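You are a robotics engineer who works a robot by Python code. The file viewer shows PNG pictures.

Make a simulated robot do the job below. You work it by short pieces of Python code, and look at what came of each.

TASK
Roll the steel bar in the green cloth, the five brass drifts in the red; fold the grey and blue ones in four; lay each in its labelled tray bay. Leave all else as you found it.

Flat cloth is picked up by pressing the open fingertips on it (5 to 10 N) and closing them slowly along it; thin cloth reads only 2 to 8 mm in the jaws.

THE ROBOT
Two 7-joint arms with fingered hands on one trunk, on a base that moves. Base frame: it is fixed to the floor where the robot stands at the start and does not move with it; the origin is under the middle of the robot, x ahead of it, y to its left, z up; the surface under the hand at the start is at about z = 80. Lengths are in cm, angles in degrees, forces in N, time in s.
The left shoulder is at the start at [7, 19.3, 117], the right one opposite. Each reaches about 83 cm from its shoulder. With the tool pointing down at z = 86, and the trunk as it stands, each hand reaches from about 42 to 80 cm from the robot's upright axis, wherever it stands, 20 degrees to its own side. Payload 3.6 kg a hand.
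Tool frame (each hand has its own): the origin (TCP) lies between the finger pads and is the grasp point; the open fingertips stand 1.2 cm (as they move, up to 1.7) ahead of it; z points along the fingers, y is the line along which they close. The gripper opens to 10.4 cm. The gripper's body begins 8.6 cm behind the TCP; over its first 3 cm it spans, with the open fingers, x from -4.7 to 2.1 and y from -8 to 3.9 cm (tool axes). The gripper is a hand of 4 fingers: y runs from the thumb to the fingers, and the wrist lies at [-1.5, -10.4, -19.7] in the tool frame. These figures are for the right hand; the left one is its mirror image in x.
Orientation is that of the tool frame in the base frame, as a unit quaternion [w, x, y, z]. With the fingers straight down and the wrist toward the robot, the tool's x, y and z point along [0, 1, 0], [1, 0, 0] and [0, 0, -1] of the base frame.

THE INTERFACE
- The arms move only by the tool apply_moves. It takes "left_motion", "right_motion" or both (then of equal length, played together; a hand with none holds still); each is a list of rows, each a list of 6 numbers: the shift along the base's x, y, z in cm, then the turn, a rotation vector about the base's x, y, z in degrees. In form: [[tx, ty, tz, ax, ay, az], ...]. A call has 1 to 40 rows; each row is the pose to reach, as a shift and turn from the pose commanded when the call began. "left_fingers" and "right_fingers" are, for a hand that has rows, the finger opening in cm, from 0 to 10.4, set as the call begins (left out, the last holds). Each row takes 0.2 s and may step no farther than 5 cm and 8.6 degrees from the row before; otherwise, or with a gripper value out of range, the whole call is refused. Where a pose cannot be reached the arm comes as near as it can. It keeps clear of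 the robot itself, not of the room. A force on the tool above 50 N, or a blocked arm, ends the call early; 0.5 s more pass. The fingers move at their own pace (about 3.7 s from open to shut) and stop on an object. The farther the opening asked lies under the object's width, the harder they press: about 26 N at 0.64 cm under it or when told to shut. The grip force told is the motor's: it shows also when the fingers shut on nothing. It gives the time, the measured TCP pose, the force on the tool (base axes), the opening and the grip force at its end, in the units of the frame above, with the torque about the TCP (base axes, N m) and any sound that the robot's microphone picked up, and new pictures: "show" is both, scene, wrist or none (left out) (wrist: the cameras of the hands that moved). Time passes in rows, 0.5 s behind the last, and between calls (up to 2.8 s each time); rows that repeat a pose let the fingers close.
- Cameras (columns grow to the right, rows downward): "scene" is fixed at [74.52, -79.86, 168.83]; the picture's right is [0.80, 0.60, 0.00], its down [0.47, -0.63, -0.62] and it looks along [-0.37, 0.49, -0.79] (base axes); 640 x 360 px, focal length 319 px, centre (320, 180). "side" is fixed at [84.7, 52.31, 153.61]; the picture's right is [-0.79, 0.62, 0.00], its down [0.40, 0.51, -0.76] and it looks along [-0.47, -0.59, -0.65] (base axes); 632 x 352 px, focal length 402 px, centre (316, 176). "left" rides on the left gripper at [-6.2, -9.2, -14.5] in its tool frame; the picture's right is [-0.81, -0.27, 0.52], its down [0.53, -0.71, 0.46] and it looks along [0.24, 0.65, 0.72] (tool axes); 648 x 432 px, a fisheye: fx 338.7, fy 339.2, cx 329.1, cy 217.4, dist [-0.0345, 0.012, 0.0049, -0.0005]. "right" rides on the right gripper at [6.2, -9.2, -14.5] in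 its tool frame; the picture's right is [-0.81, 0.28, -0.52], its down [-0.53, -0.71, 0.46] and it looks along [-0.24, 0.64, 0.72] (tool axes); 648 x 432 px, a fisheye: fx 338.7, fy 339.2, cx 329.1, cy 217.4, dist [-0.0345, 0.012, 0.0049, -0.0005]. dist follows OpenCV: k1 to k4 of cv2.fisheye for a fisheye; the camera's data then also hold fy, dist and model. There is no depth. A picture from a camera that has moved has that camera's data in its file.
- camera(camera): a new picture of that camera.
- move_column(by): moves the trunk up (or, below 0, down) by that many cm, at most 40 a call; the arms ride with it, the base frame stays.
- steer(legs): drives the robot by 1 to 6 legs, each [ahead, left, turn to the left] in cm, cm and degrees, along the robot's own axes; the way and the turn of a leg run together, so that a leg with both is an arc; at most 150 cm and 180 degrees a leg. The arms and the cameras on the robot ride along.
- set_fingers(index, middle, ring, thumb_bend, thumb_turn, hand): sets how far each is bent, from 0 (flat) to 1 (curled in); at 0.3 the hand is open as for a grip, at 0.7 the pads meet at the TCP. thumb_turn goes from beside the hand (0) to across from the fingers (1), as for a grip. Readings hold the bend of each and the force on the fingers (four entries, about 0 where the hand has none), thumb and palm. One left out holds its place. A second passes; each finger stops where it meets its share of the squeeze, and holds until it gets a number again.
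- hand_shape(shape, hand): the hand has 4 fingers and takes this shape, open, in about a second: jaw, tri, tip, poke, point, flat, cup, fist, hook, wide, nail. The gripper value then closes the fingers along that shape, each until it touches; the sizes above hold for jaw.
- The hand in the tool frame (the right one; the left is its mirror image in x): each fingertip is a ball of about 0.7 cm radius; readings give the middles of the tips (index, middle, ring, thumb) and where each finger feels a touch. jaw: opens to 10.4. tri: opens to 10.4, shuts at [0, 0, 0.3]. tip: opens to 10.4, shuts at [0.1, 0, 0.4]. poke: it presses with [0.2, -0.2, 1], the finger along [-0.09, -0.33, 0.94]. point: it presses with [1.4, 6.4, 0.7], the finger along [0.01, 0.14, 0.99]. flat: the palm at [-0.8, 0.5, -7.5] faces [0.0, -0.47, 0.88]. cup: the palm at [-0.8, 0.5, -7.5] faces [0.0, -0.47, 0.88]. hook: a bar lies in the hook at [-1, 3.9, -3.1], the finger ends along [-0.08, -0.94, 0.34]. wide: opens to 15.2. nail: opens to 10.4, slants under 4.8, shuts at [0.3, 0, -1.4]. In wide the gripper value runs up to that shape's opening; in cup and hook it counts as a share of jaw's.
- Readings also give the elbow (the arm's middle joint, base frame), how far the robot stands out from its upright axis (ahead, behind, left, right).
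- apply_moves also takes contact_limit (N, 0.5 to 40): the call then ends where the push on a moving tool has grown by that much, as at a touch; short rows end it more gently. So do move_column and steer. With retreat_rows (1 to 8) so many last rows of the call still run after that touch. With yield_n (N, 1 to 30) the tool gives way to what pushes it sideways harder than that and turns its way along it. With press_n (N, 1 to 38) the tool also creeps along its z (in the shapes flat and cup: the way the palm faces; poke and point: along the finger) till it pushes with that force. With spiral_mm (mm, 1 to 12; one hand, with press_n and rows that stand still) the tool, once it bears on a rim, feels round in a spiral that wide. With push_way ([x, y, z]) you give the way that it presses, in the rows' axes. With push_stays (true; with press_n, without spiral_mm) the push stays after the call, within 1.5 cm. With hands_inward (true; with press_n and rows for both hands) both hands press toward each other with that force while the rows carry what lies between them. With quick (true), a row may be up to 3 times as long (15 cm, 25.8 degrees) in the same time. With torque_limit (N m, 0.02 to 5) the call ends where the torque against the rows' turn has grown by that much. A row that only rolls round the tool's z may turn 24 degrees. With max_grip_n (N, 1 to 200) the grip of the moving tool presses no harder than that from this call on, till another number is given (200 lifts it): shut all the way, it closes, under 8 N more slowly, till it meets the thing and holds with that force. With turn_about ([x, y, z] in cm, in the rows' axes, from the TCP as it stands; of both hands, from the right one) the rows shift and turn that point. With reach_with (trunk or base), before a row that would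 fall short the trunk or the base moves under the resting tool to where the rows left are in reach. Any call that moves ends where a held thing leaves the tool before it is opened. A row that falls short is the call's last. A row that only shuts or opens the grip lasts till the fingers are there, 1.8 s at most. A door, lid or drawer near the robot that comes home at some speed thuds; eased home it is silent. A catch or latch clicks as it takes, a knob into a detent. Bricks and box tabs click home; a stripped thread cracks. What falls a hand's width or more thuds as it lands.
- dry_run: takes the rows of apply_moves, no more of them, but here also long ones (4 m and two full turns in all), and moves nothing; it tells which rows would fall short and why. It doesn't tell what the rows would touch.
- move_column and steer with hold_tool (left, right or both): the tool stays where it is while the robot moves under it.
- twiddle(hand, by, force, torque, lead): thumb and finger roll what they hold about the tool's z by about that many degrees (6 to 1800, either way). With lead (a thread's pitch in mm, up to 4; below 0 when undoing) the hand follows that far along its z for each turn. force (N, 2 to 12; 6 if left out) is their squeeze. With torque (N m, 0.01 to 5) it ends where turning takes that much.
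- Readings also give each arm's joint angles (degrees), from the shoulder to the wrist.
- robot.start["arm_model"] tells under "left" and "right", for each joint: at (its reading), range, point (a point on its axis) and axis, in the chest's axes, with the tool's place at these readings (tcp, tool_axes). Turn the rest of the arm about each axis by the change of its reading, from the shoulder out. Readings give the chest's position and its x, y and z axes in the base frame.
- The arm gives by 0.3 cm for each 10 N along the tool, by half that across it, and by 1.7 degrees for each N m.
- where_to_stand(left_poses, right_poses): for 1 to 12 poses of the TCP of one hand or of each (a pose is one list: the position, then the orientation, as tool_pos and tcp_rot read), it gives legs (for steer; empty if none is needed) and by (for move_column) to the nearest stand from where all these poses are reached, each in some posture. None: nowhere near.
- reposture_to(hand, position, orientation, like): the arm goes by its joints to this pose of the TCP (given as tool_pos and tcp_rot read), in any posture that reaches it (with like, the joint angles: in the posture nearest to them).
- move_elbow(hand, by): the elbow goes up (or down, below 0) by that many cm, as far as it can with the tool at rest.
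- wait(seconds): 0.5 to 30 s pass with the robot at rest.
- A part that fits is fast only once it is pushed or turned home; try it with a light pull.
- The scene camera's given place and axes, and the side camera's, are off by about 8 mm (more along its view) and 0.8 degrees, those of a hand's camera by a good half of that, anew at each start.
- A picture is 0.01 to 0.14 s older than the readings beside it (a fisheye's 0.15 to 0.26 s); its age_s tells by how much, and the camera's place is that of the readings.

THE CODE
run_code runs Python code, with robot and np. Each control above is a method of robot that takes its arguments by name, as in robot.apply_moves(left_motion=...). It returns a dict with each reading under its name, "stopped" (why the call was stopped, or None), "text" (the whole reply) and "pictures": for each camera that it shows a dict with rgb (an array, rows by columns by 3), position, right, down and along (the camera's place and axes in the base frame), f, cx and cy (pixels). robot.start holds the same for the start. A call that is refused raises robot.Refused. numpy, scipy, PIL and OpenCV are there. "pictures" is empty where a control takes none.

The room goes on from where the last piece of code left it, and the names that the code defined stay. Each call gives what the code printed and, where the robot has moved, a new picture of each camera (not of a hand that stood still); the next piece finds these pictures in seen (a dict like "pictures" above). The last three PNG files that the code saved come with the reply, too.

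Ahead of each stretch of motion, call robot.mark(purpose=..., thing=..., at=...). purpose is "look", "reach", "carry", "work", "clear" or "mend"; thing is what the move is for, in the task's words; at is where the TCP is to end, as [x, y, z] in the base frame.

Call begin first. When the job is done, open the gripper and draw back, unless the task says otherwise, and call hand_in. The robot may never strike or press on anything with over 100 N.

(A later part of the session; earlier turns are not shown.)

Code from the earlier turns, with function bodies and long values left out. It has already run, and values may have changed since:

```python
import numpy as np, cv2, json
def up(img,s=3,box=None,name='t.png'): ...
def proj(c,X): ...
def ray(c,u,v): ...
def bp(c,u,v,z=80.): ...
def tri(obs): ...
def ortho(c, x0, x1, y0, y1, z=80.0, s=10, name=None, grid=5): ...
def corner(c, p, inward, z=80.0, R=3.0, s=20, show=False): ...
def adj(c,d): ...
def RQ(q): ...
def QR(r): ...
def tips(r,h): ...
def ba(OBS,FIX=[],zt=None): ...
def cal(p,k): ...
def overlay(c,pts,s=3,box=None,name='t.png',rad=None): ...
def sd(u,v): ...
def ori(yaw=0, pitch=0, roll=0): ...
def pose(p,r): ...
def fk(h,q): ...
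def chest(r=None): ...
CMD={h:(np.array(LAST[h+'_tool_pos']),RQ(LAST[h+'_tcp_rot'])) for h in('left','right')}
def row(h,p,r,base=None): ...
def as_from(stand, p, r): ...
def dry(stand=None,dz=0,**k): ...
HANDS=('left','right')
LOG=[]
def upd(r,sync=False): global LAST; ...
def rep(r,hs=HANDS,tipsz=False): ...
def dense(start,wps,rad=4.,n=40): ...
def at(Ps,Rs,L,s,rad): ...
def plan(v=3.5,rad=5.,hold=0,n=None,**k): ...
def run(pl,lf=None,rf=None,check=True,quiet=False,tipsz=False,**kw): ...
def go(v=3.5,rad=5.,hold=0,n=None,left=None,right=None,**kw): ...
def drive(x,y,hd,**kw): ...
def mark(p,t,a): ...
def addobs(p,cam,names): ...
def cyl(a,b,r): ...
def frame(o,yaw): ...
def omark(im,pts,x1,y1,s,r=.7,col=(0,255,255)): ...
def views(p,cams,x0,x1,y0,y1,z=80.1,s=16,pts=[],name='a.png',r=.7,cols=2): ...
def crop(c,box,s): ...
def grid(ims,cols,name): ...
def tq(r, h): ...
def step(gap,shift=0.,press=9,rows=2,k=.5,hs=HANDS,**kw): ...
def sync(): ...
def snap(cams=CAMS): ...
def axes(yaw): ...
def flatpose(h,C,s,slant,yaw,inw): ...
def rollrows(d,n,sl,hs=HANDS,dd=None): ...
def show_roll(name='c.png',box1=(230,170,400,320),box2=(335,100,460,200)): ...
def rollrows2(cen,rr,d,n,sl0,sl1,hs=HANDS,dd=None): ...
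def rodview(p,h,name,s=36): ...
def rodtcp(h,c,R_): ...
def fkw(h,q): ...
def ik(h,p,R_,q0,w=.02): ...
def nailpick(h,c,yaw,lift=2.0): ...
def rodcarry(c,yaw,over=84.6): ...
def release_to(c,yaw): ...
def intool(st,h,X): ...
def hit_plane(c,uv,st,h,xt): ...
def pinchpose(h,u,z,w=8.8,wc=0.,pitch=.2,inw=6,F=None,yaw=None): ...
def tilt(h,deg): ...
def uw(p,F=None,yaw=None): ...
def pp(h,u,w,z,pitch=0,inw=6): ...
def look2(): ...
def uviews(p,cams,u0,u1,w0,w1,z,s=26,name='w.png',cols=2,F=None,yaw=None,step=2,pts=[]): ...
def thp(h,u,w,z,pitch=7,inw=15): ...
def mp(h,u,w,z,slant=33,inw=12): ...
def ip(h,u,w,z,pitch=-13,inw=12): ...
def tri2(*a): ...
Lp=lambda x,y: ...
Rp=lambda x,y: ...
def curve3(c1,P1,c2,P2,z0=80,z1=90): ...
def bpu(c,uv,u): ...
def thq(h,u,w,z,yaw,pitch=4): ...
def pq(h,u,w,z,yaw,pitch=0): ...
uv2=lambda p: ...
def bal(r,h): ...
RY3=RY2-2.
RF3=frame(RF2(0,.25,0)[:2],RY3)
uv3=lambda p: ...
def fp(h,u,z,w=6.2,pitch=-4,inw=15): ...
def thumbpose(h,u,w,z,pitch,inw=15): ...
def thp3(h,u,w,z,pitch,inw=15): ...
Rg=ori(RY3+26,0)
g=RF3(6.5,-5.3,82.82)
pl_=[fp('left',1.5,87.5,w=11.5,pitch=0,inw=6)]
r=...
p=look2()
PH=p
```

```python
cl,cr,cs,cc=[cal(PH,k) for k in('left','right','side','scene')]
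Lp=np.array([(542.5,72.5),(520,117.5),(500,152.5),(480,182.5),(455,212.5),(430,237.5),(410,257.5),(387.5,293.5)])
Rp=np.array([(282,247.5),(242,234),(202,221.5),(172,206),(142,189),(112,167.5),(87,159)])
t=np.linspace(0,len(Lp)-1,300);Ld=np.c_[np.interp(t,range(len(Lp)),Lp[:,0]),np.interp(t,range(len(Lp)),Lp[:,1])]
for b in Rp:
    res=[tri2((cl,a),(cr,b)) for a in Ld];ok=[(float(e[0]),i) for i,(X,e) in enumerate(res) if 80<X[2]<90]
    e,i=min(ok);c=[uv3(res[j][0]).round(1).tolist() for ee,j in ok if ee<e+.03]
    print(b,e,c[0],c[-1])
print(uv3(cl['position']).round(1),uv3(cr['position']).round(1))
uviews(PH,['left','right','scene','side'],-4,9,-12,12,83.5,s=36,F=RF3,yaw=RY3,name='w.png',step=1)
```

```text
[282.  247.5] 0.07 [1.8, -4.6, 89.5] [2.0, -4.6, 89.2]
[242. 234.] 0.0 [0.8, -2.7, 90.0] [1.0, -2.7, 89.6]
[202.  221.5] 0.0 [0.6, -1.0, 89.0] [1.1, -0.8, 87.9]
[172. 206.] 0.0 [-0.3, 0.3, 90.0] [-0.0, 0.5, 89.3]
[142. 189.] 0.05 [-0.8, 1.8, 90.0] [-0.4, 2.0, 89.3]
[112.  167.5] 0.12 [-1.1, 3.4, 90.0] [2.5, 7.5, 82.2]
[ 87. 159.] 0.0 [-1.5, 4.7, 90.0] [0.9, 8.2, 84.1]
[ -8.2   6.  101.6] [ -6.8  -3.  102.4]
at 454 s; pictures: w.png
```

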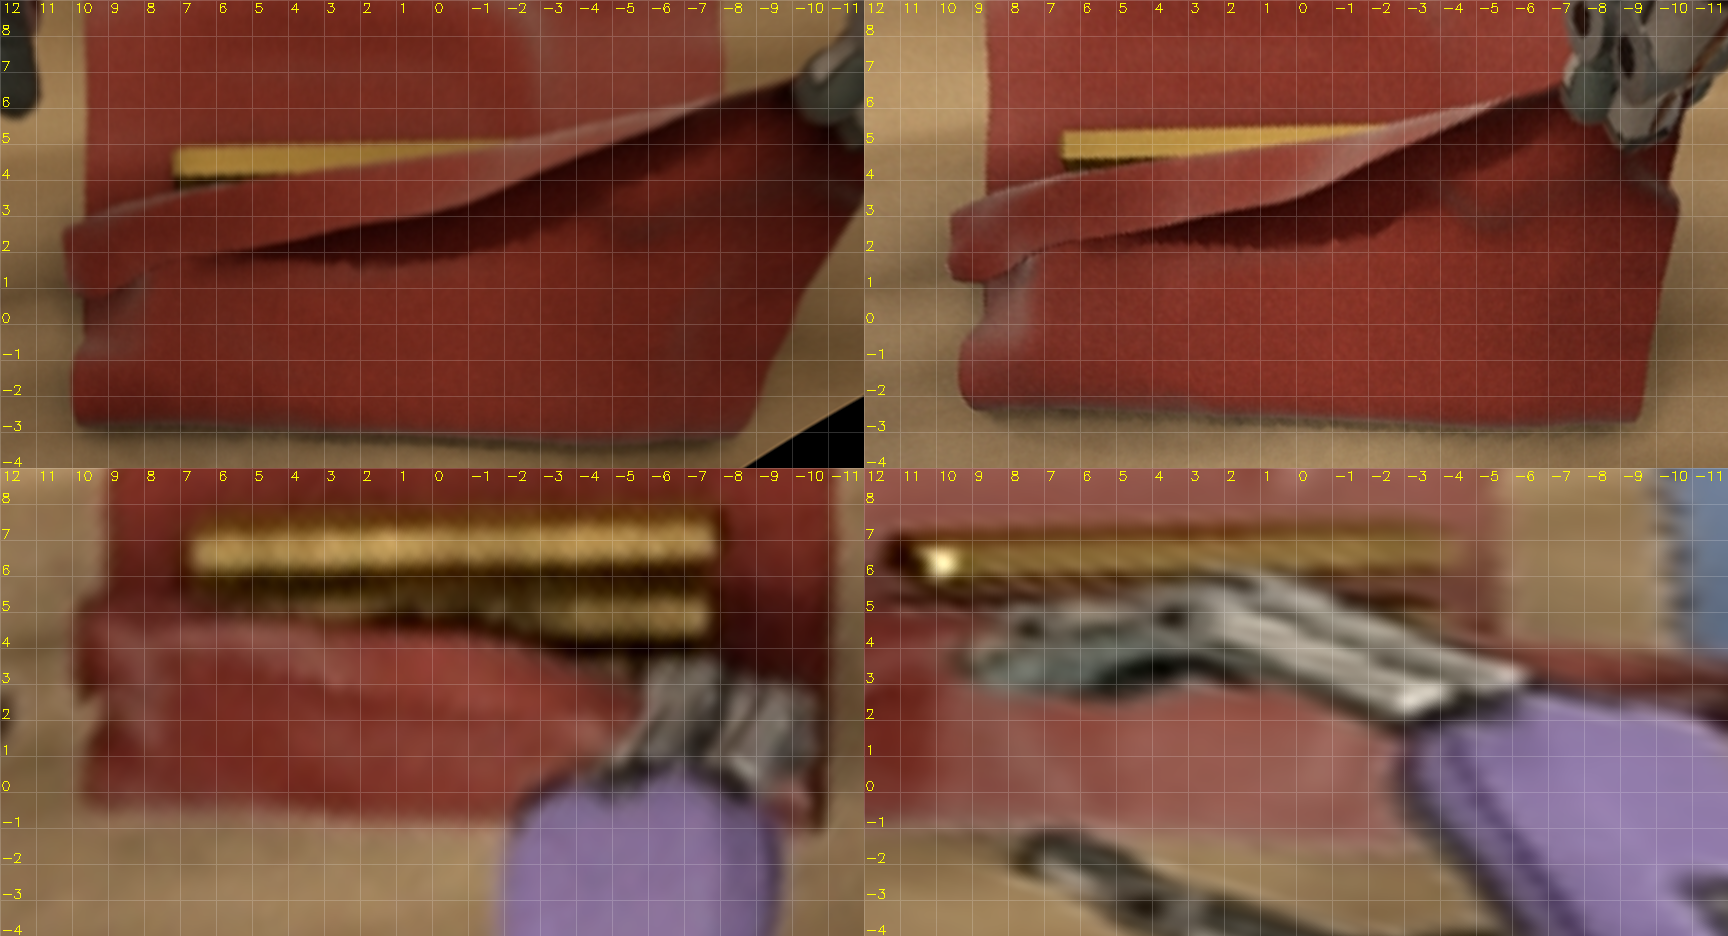

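```python
pr=[(RF3(2.6,-8.5,89.0),ori(RY3+14,0)),(RF3(2.4,-8.7,89.2),ori(RY3+17,0)),(RF3(2.4,-8.7,89.2),ori(RY3+17,0))]
pl_=[thp3('left',0.,4.5,86.0,4,16),thp3('left',0.6,2.1,84.3,5,18),thp3('left',1.0,1.9,82.75,6,18)]
mark('mend','red cloth',pl_[-1][0])
r=go(left=pl_,right=pr,v=1.3,rad=1,hold=1)
print([uv3(t).round(2).tolist() for t in tips(r,'left')])
p=look2();PH=p
```

```text
t 456.6 stopped None base [-10.91, -38.9, -6.0] chest [-5.36, -39.46, 118.07]
  left [41.84, -43.13, 83.24] F [0.9, 0.1, 0.1] T [0.0, 0.12, -0.04] gap 3.28 grip 0.1 ff [0.0, 0.0, 0.0, 0.0, 0.1, 0.0] q [58.8, 21.5, -44.0, 108.0, 22.2, -73.6, 23.4]
  right [38.34, -52.43, 89.15] F [-0.1, 0.5, 0.0] T [-0.07, 0.0, -0.03] gap 0.0 grip 11.5 ff [0.0, 0.1, 0.1, 0.0, 0.1, 0.0] q [69.9, 33.4, -49.7, 120.7, 27.5, -93.1, 50.5]
[[5.28, -0.09, 83.1], [5.82, 1.54, 83.12], [6.31, 3.06, 83.42], [0.96, 1.93, 82.69]]
at 457 s; pictures: scene, right, left, side, c.png, d.png
```

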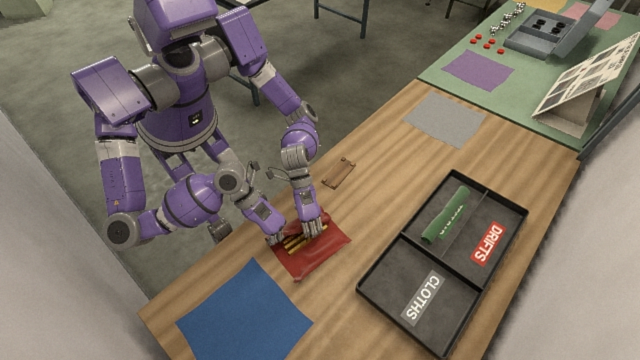

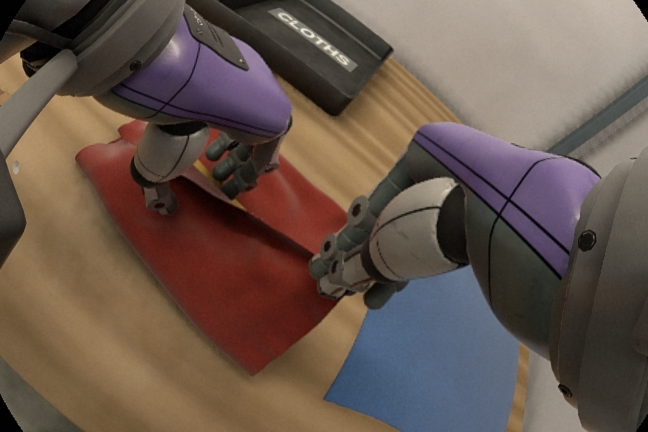

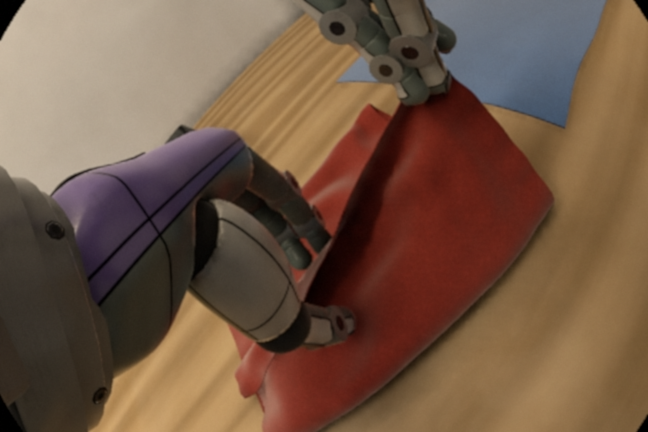

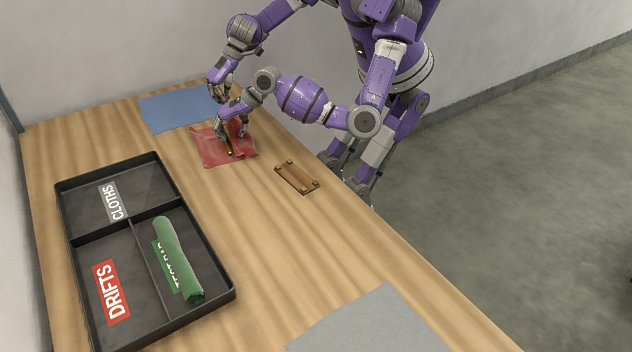

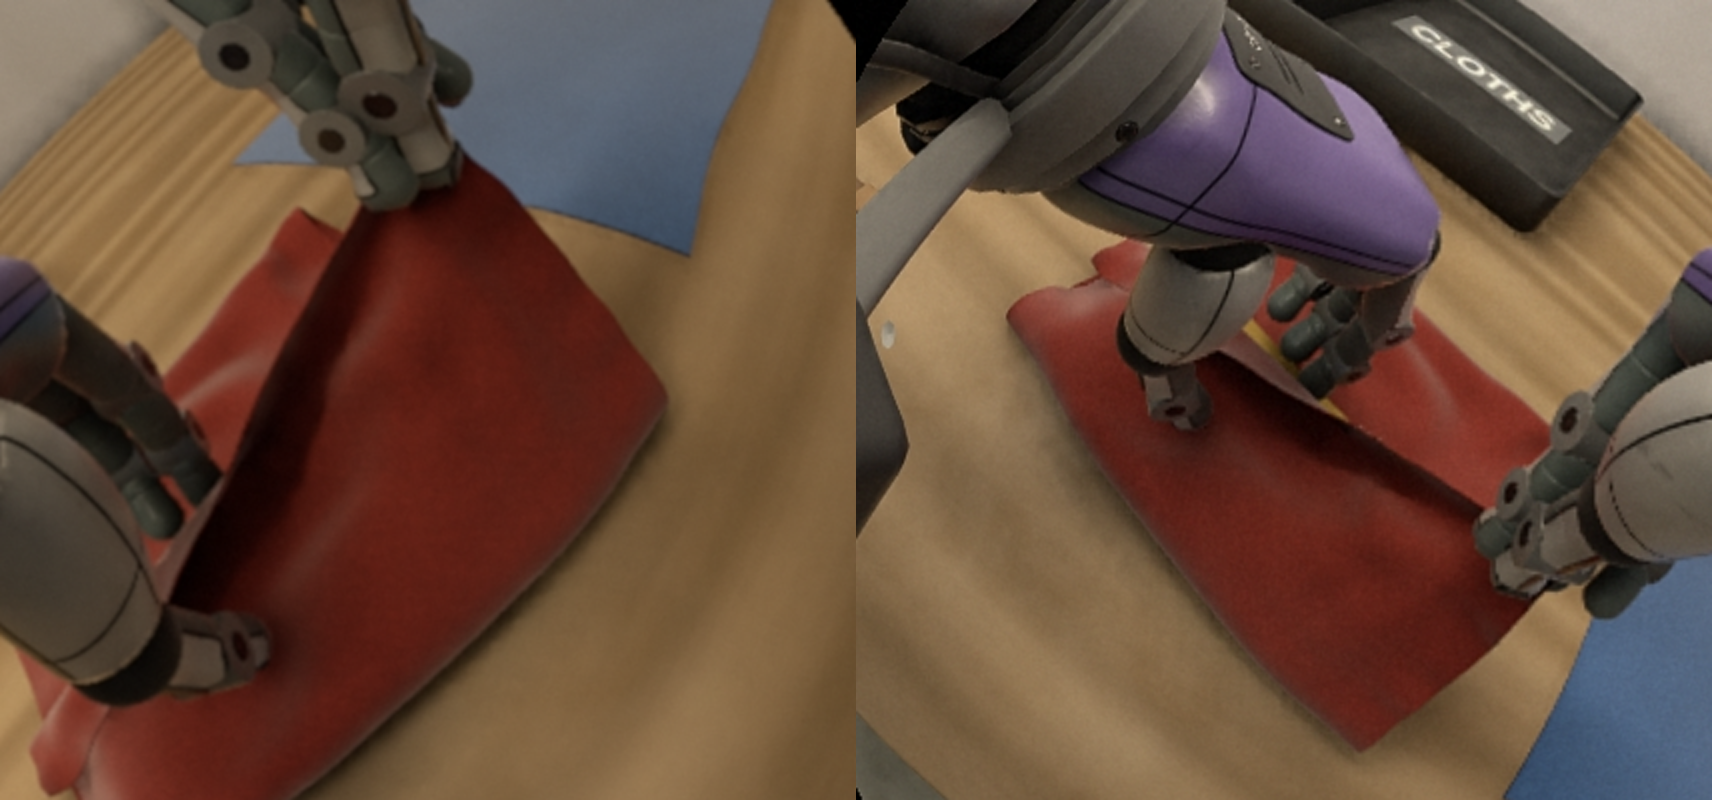

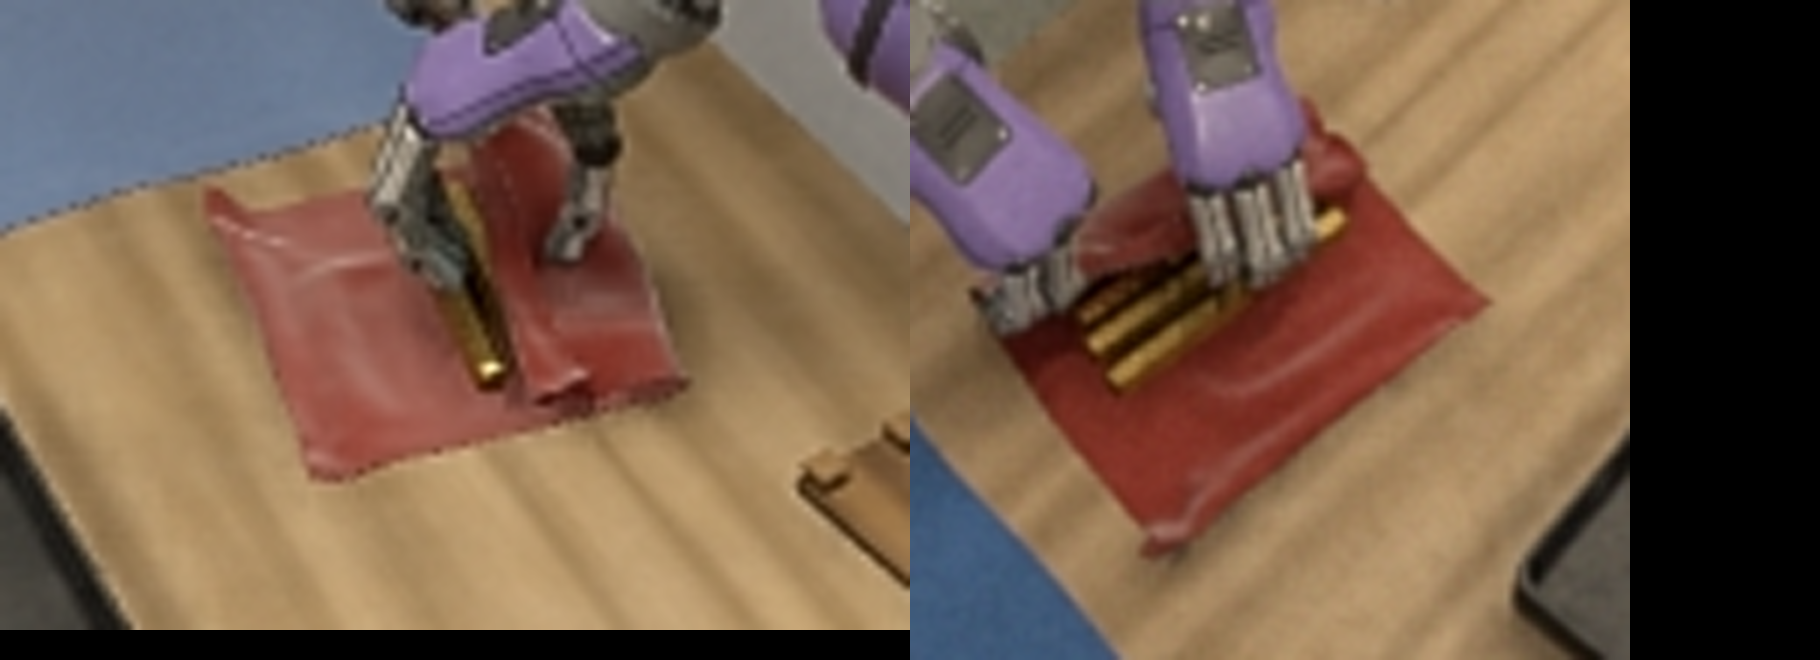

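```python
L_=[(3.4,2.1,82.75,18),(4.9,3.6,82.75,17),(5.7,6.0,82.6,15),(6.2,8.3,82.25,12),(6.6,10.0,81.7,10),(7.3,11.4,81.4,8)]
R_=[(3.2,-8.6,88.7,17),(4.6,-8.5,87.7,17),(5.8,-8.4,86.3,15),(6.6,-8.3,84.8,12),(7.1,-8.3,83.5,9),(7.3,-8.3,82.9,7)]
pl_=[thp3('left',u,w,z,6,i) for u,w,z,i in L_]
pr=[(RF3(u,w,z),ori(RY3+i,0)) for u,w,z,i in R_]
mark('mend','red cloth',pl_[-1][0])
r=go(left=pl_,right=pr,v=.65,rad=.6,hold=1)
p=look2();PH=p
uviews(p,['left','right'],-4,16,-14,14,81.7,s=28,F=RF3,yaw=RY3,name='w.png')
```

```text
t 461.6 stopped None base [-10.91, -38.9, -6.0] chest [-5.36, -39.46, 118.07]
  left [50.68, -35.27, 81.9] F [0.7, 0.0, 0.1] T [0.0, 0.11, -0.04] gap 3.31 grip 0.1 ff [0.0, 0.1, 0.0, 0.0, 0.0, 0.1] q [62.3, 24.4, -37.2, 93.1, 25.8, -65.8, 19.9]
  right [43.21, -53.35, 82.86] F [-0.2, 0.5, 0.2] T [-0.06, 0.0, -0.03] gap 0.0 grip 10.7 ff [0.0, 0.1, 0.0, 0.0, 0.0, 0.0] q [67.4, 27.6, -51.5, 104.8, 17.7, -85.7, 54.4]
at 462 s; pictures: scene, right, left, side, c.png, d.png, w.png
```

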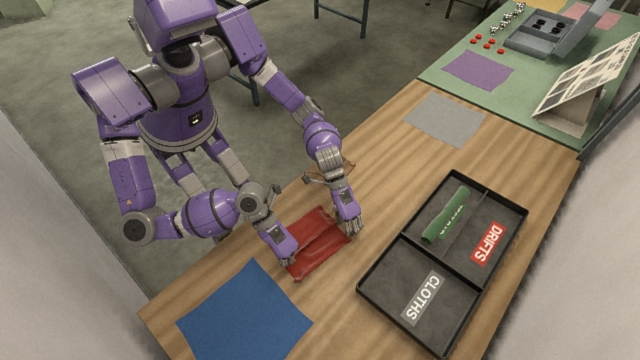

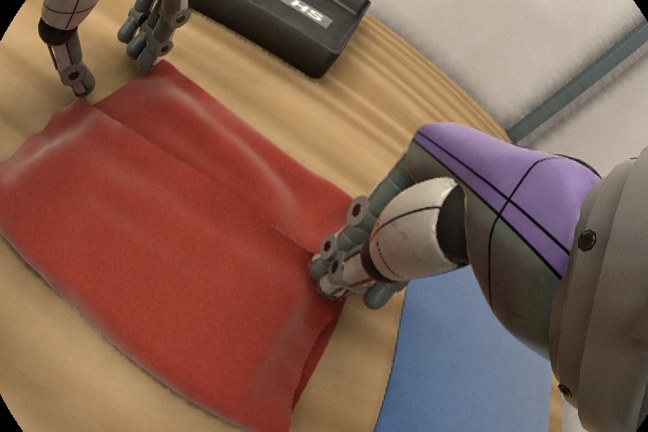

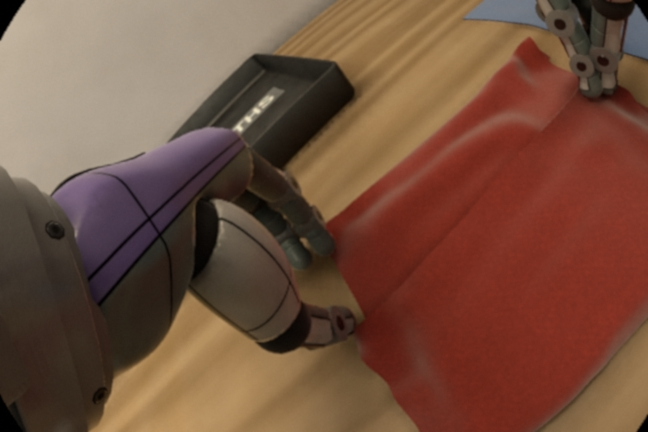

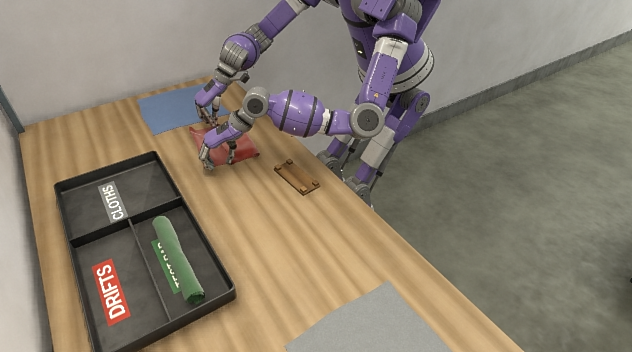

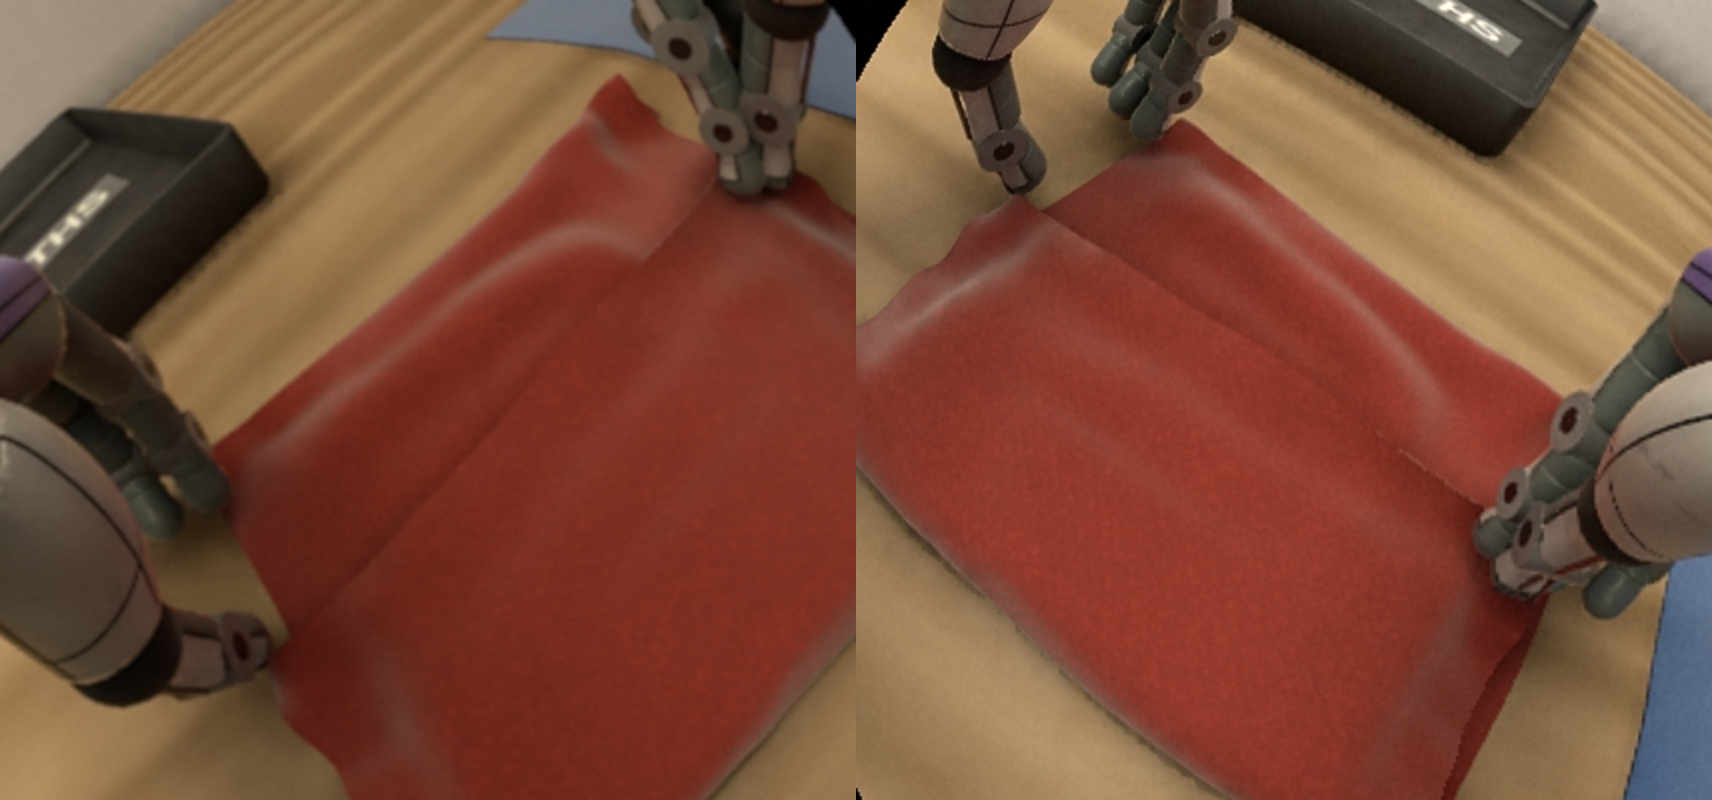

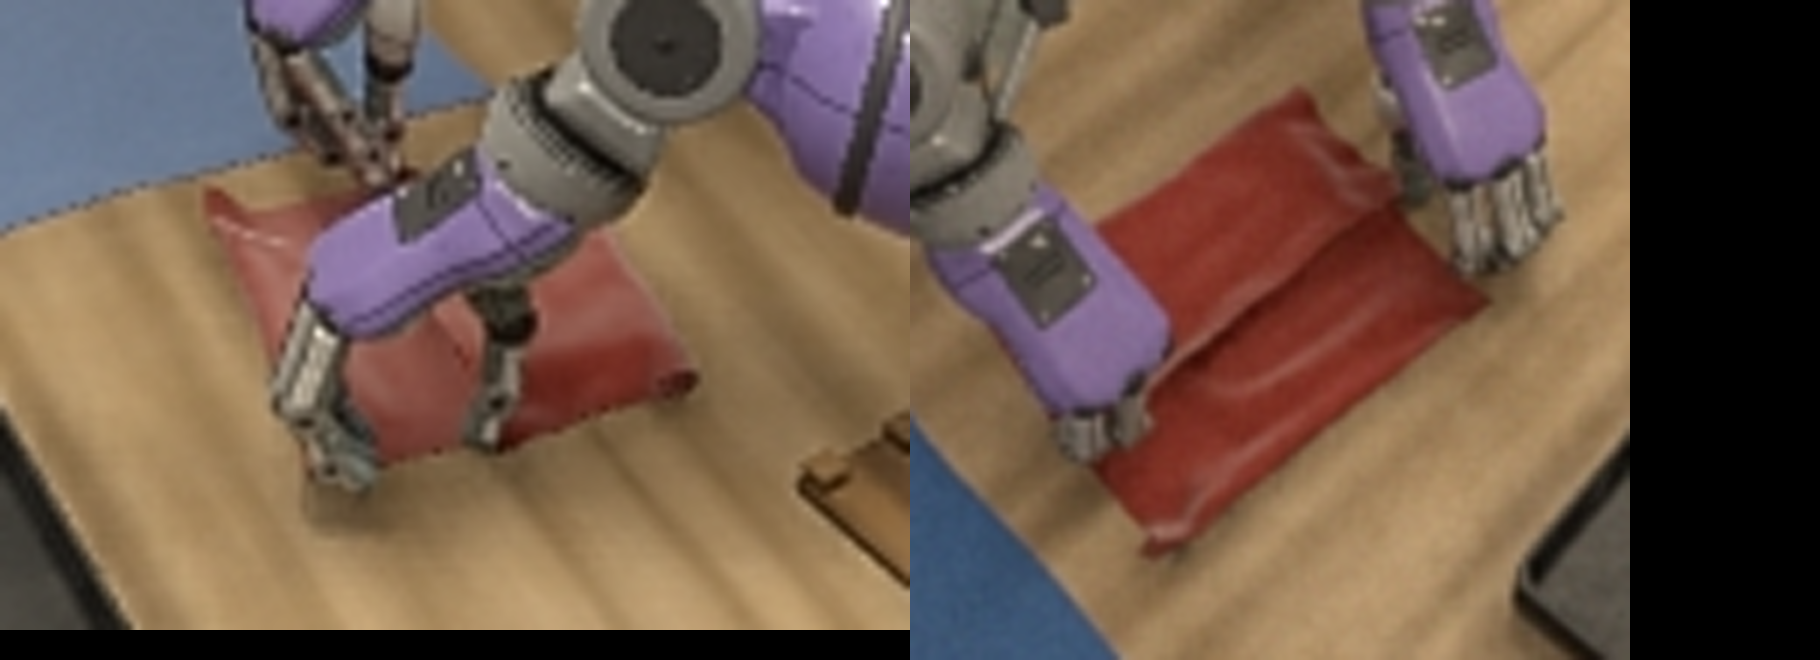

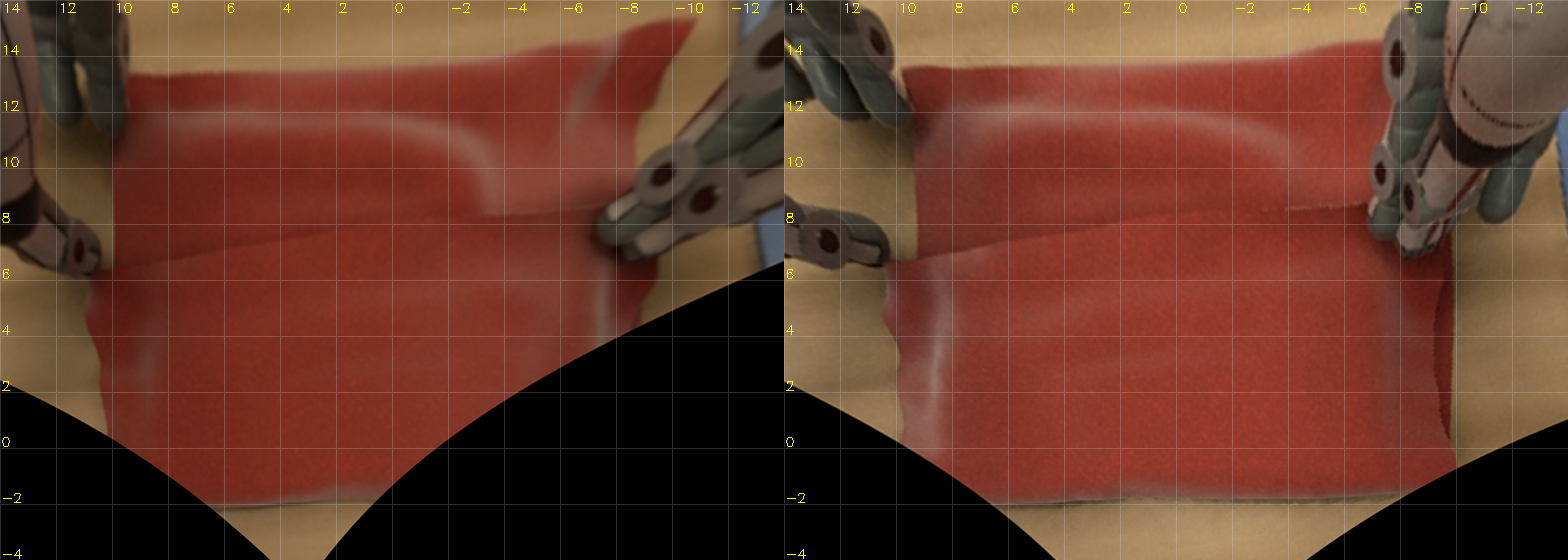

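```python
mark('mend','red cloth',RF3(6.2,-8.9,82.85))
r=go(right=[(RF3(6.2,-8.9,82.85),ori(RY3+7,0))],left=[fp('left',10.5,83.6,w=10.2,pitch=2,inw=8)],n=6,lf=3.9,quiet=True)
r=go(right=[(RF3(6.4,-8.9,82.95),ori(RY3+7,0))],n=5,rf=3.9,quiet=True)
mark('reach','red cloth',fp('right',13.7,81.5,w=7.8)[0])
pl_=[fp('left',12.4,84.0,w=8.2,pitch=-1,inw=8),fp('left',12.9,83.2,w=7.8,pitch=-1.5,inw=8),fp('left',12.9,81.55,w=7.8,pitch=-1.8,inw=8)]
pr=[fp('right',7.5,85.3,w=8.6,pitch=0,inw=7),fp('right',13.8,85.0,w=7.7,pitch=-1,inw=8),fp('right',13.9,81.55,w=7.6,pitch=-1.2,inw=8)]
r=go(left=pl_,right=pr,v=1.6,rad=1.5,hold=1)
p=look2();PH=p
uviews(p,['left','right'],2,20,-14,14,80.8,s=28,F=RF3,yaw=RY3,name='w.png')
```

```text
t 467.7 stopped None base [-10.91, -38.9, -6.0] chest [-5.36, -39.45, 118.05]
  left [52.91, -39.22, 81.48] F [0.5, 0.3, 0.2] T [-0.04, 0.08, -0.03] gap 3.85 grip 0.1 ff [0.0, 0.1, 0.1, 0.0, 0.1, 0.0] q [72.0, 14.8, -40.3, 77.3, 27.0, -70.8, 17.5]
  right [49.72, -54.37, 81.54] F [-0.3, 0.3, 0.2] T [-0.05, -0.03, -0.02] gap 3.82 grip 0.0 ff [0.0, 0.0, 0.0, 0.0, 0.1, 0.1] q [74.2, 22.5, -51.8, 85.6, 22.1, -76.3, 47.2]
at 468 s; pictures: scene, right, left, side, c.png, d.png, w.png
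```

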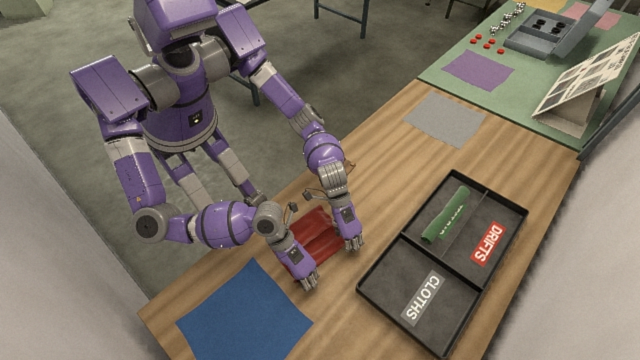

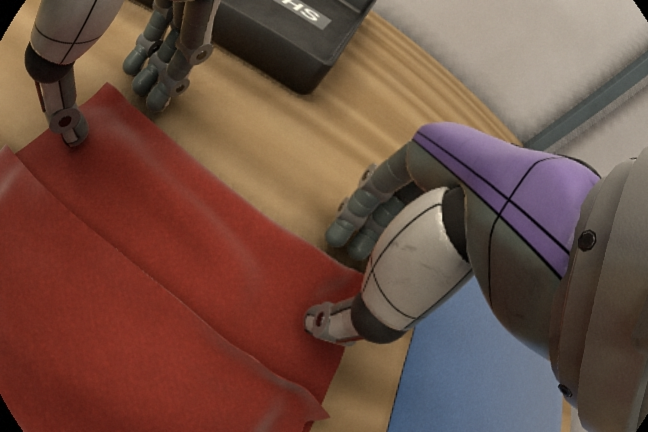

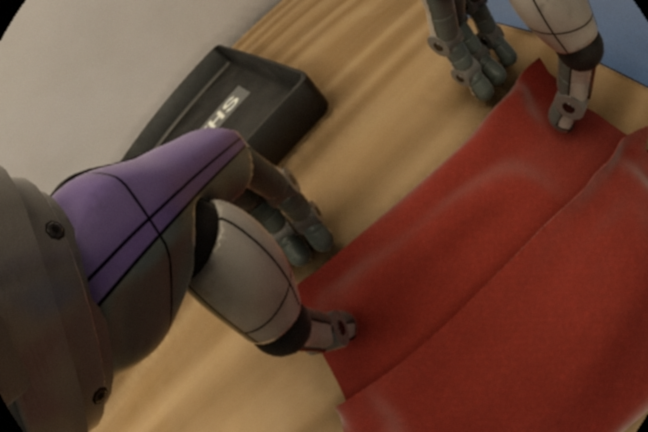

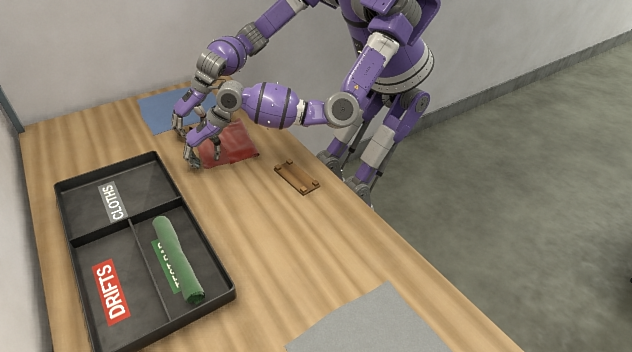

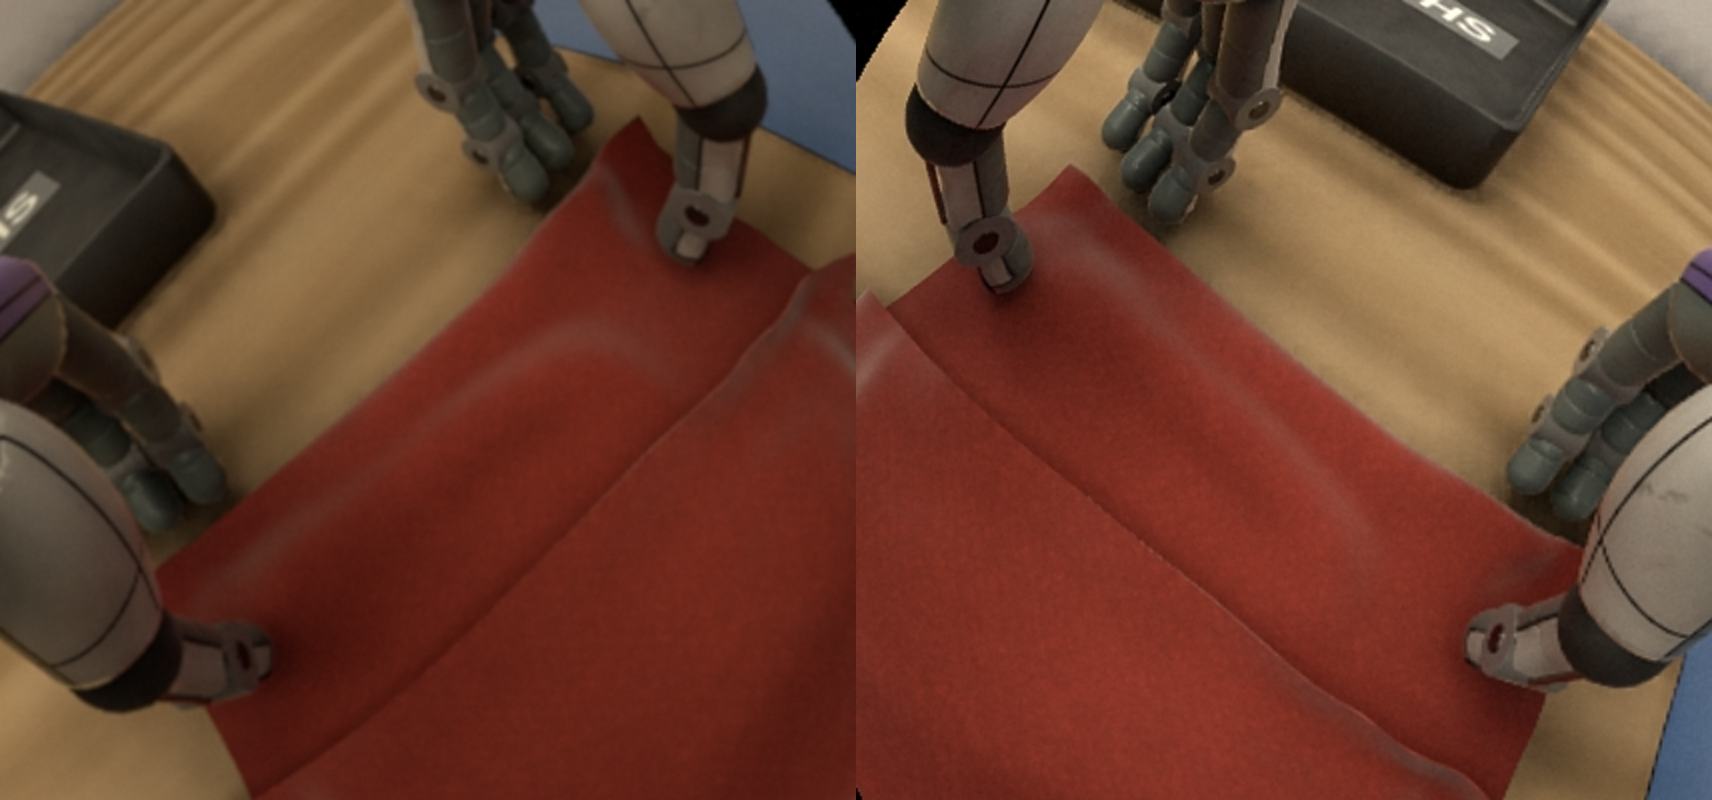

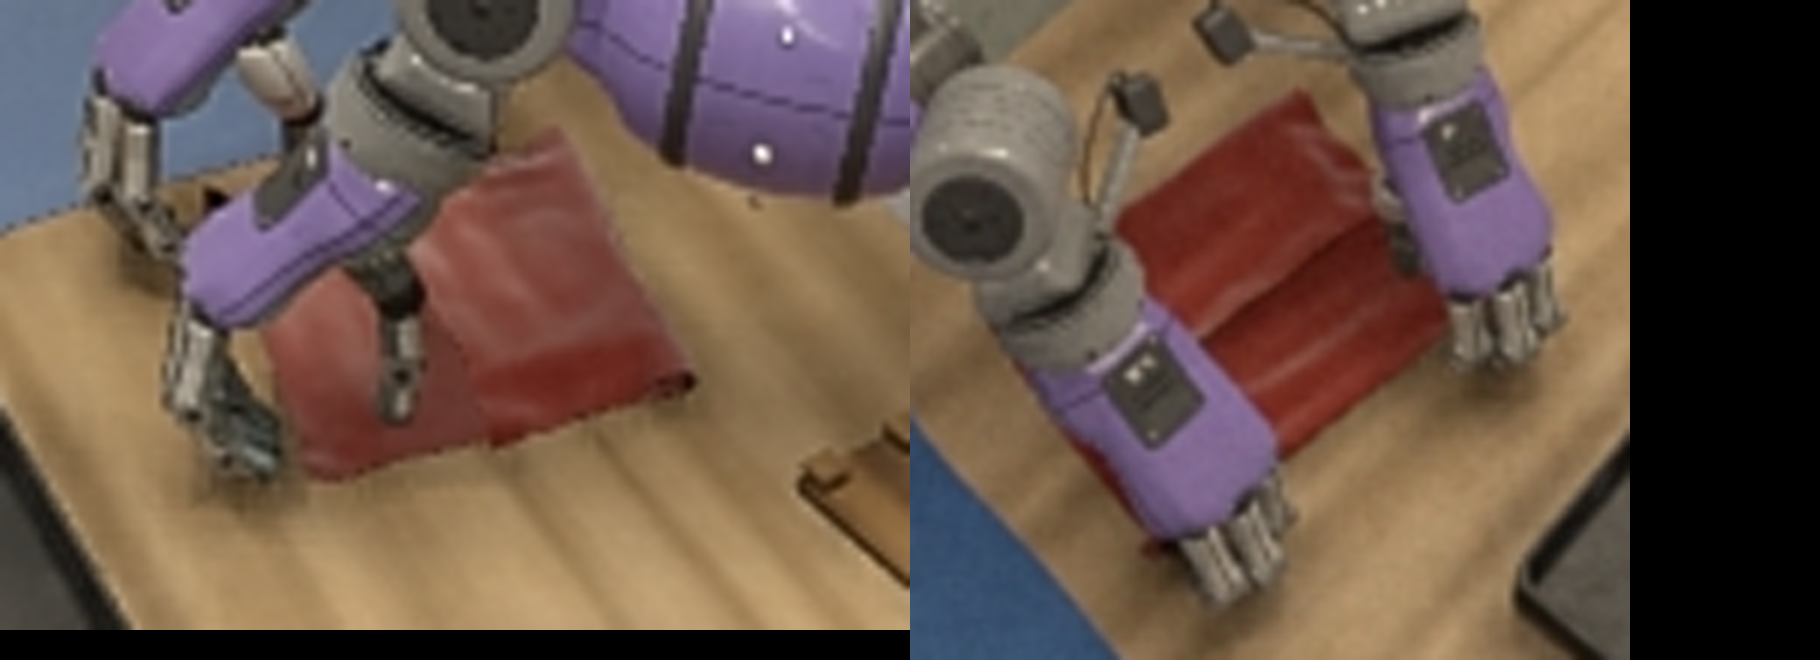

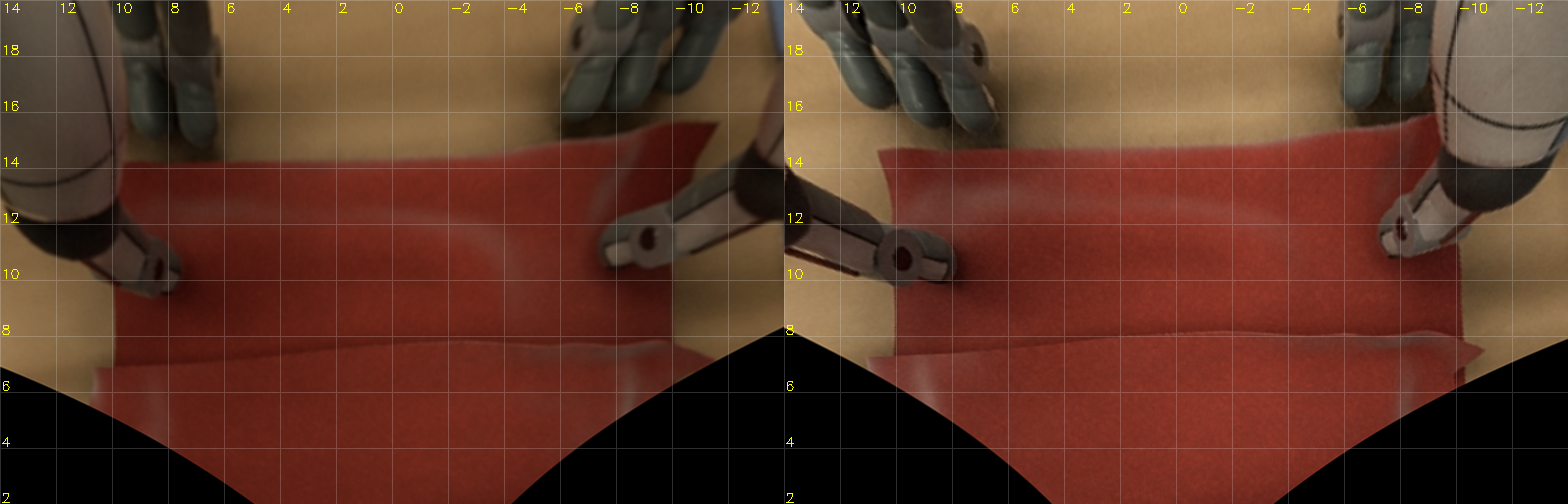

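```python
Z6=[0,0,0,0,0,0]
r=robot.apply_moves(left_motion=[[0,0,-.1,0,0,0]]+[[0,0,-.15,0,0,0]]*5,right_motion=[[0,0,-.1,0,0,0]]+[[0,0,-.2,0,0,0]]*5,press_n=5.5);upd(r,True);rep(r)
for h in HANDS: print(h,bal(r,h))
```

```text
t 469.4 stopped None base [-10.91, -38.9, -6.0] chest [-5.45, -39.45, 118.05]
  left [52.95, -39.27, 81.22] F [1.3, 1.5, 6.5] T [-0.11, -0.05, 0.02] gap 3.92 grip 0.0 ff [6.3, 0.0, 0.0, 0.0, 0.0, 0.0] q [71.5, 14.7, -40.3, 77.1, 26.7, -69.8, 17.5]
  right [49.77, -54.45, 81.23] F [-0.9, -0.5, 4.9] T [-0.03, -0.1, -0.04] gap 3.92 grip 0.1 ff [4.4, 0.0, 0.1, 0.0, 0.0, 0.0] q [73.8, 22.5, -51.7, 85.3, 21.6, -75.3, 47.3]
left (np.float64(0.8), np.float64(5.7))
right (np.float64(1.4), np.float64(3.5))
at 469 s; pictures: scene, right, side
```

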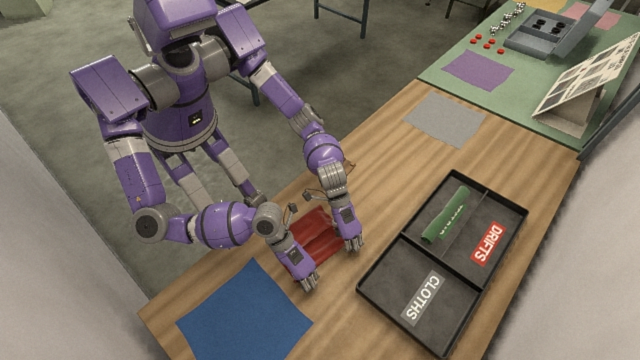

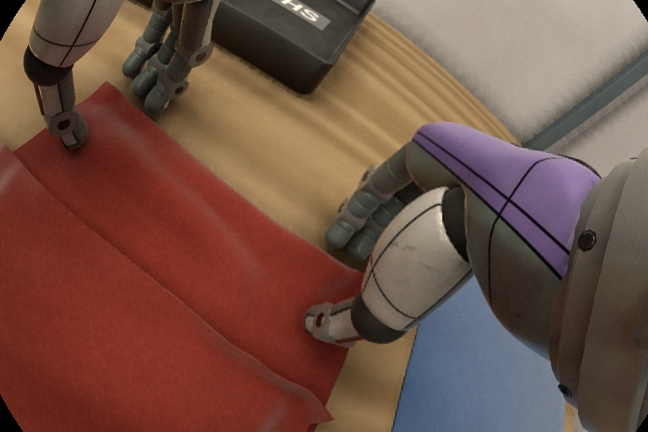

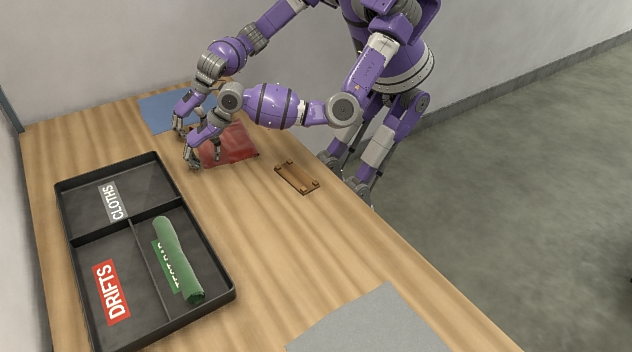

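```python
tl,tr=tilt('left',-1.3),tilt('right',-1.0)
r=robot.apply_moves(left_motion=[[0,0,0,*tl]]*5,right_motion=[[0,0,0,*tr]]*5,press_n=4.5);upd(r,True);rep(r)
for h in HANDS: print(h,bal(r,h))
```

```text
t 470.9 stopped None base [-10.91, -38.9, -6.0] chest [-5.43, -39.45, 118.06]
  left [52.89, -39.33, 81.17] F [0.5, 0.6, 5.4] T [-0.04, 0.13, -0.03] gap 3.92 grip 0.2 ff [3.2, 0.1, 0.0, 0.1, 0.0, 0.0] q [70.6, 15.2, -40.2, 78.4, 25.7, -68.9, 18.2]
  right [49.74, -54.35, 81.24] F [0.0, 0.1, 3.3] T [-0.03, 0.04, -0.02] gap 4.0 grip 0.0 ff [1.0, 0.0, 0.0, 0.1, 0.0, 0.1] q [73.5, 22.6, -51.9, 86.0, 20.7, -75.2, 47.7]
left (np.float64(3.8), np.float64(1.6))
right (np.float64(3.2), np.float64(0.1))
at 471 s; pictures: scene, side
```

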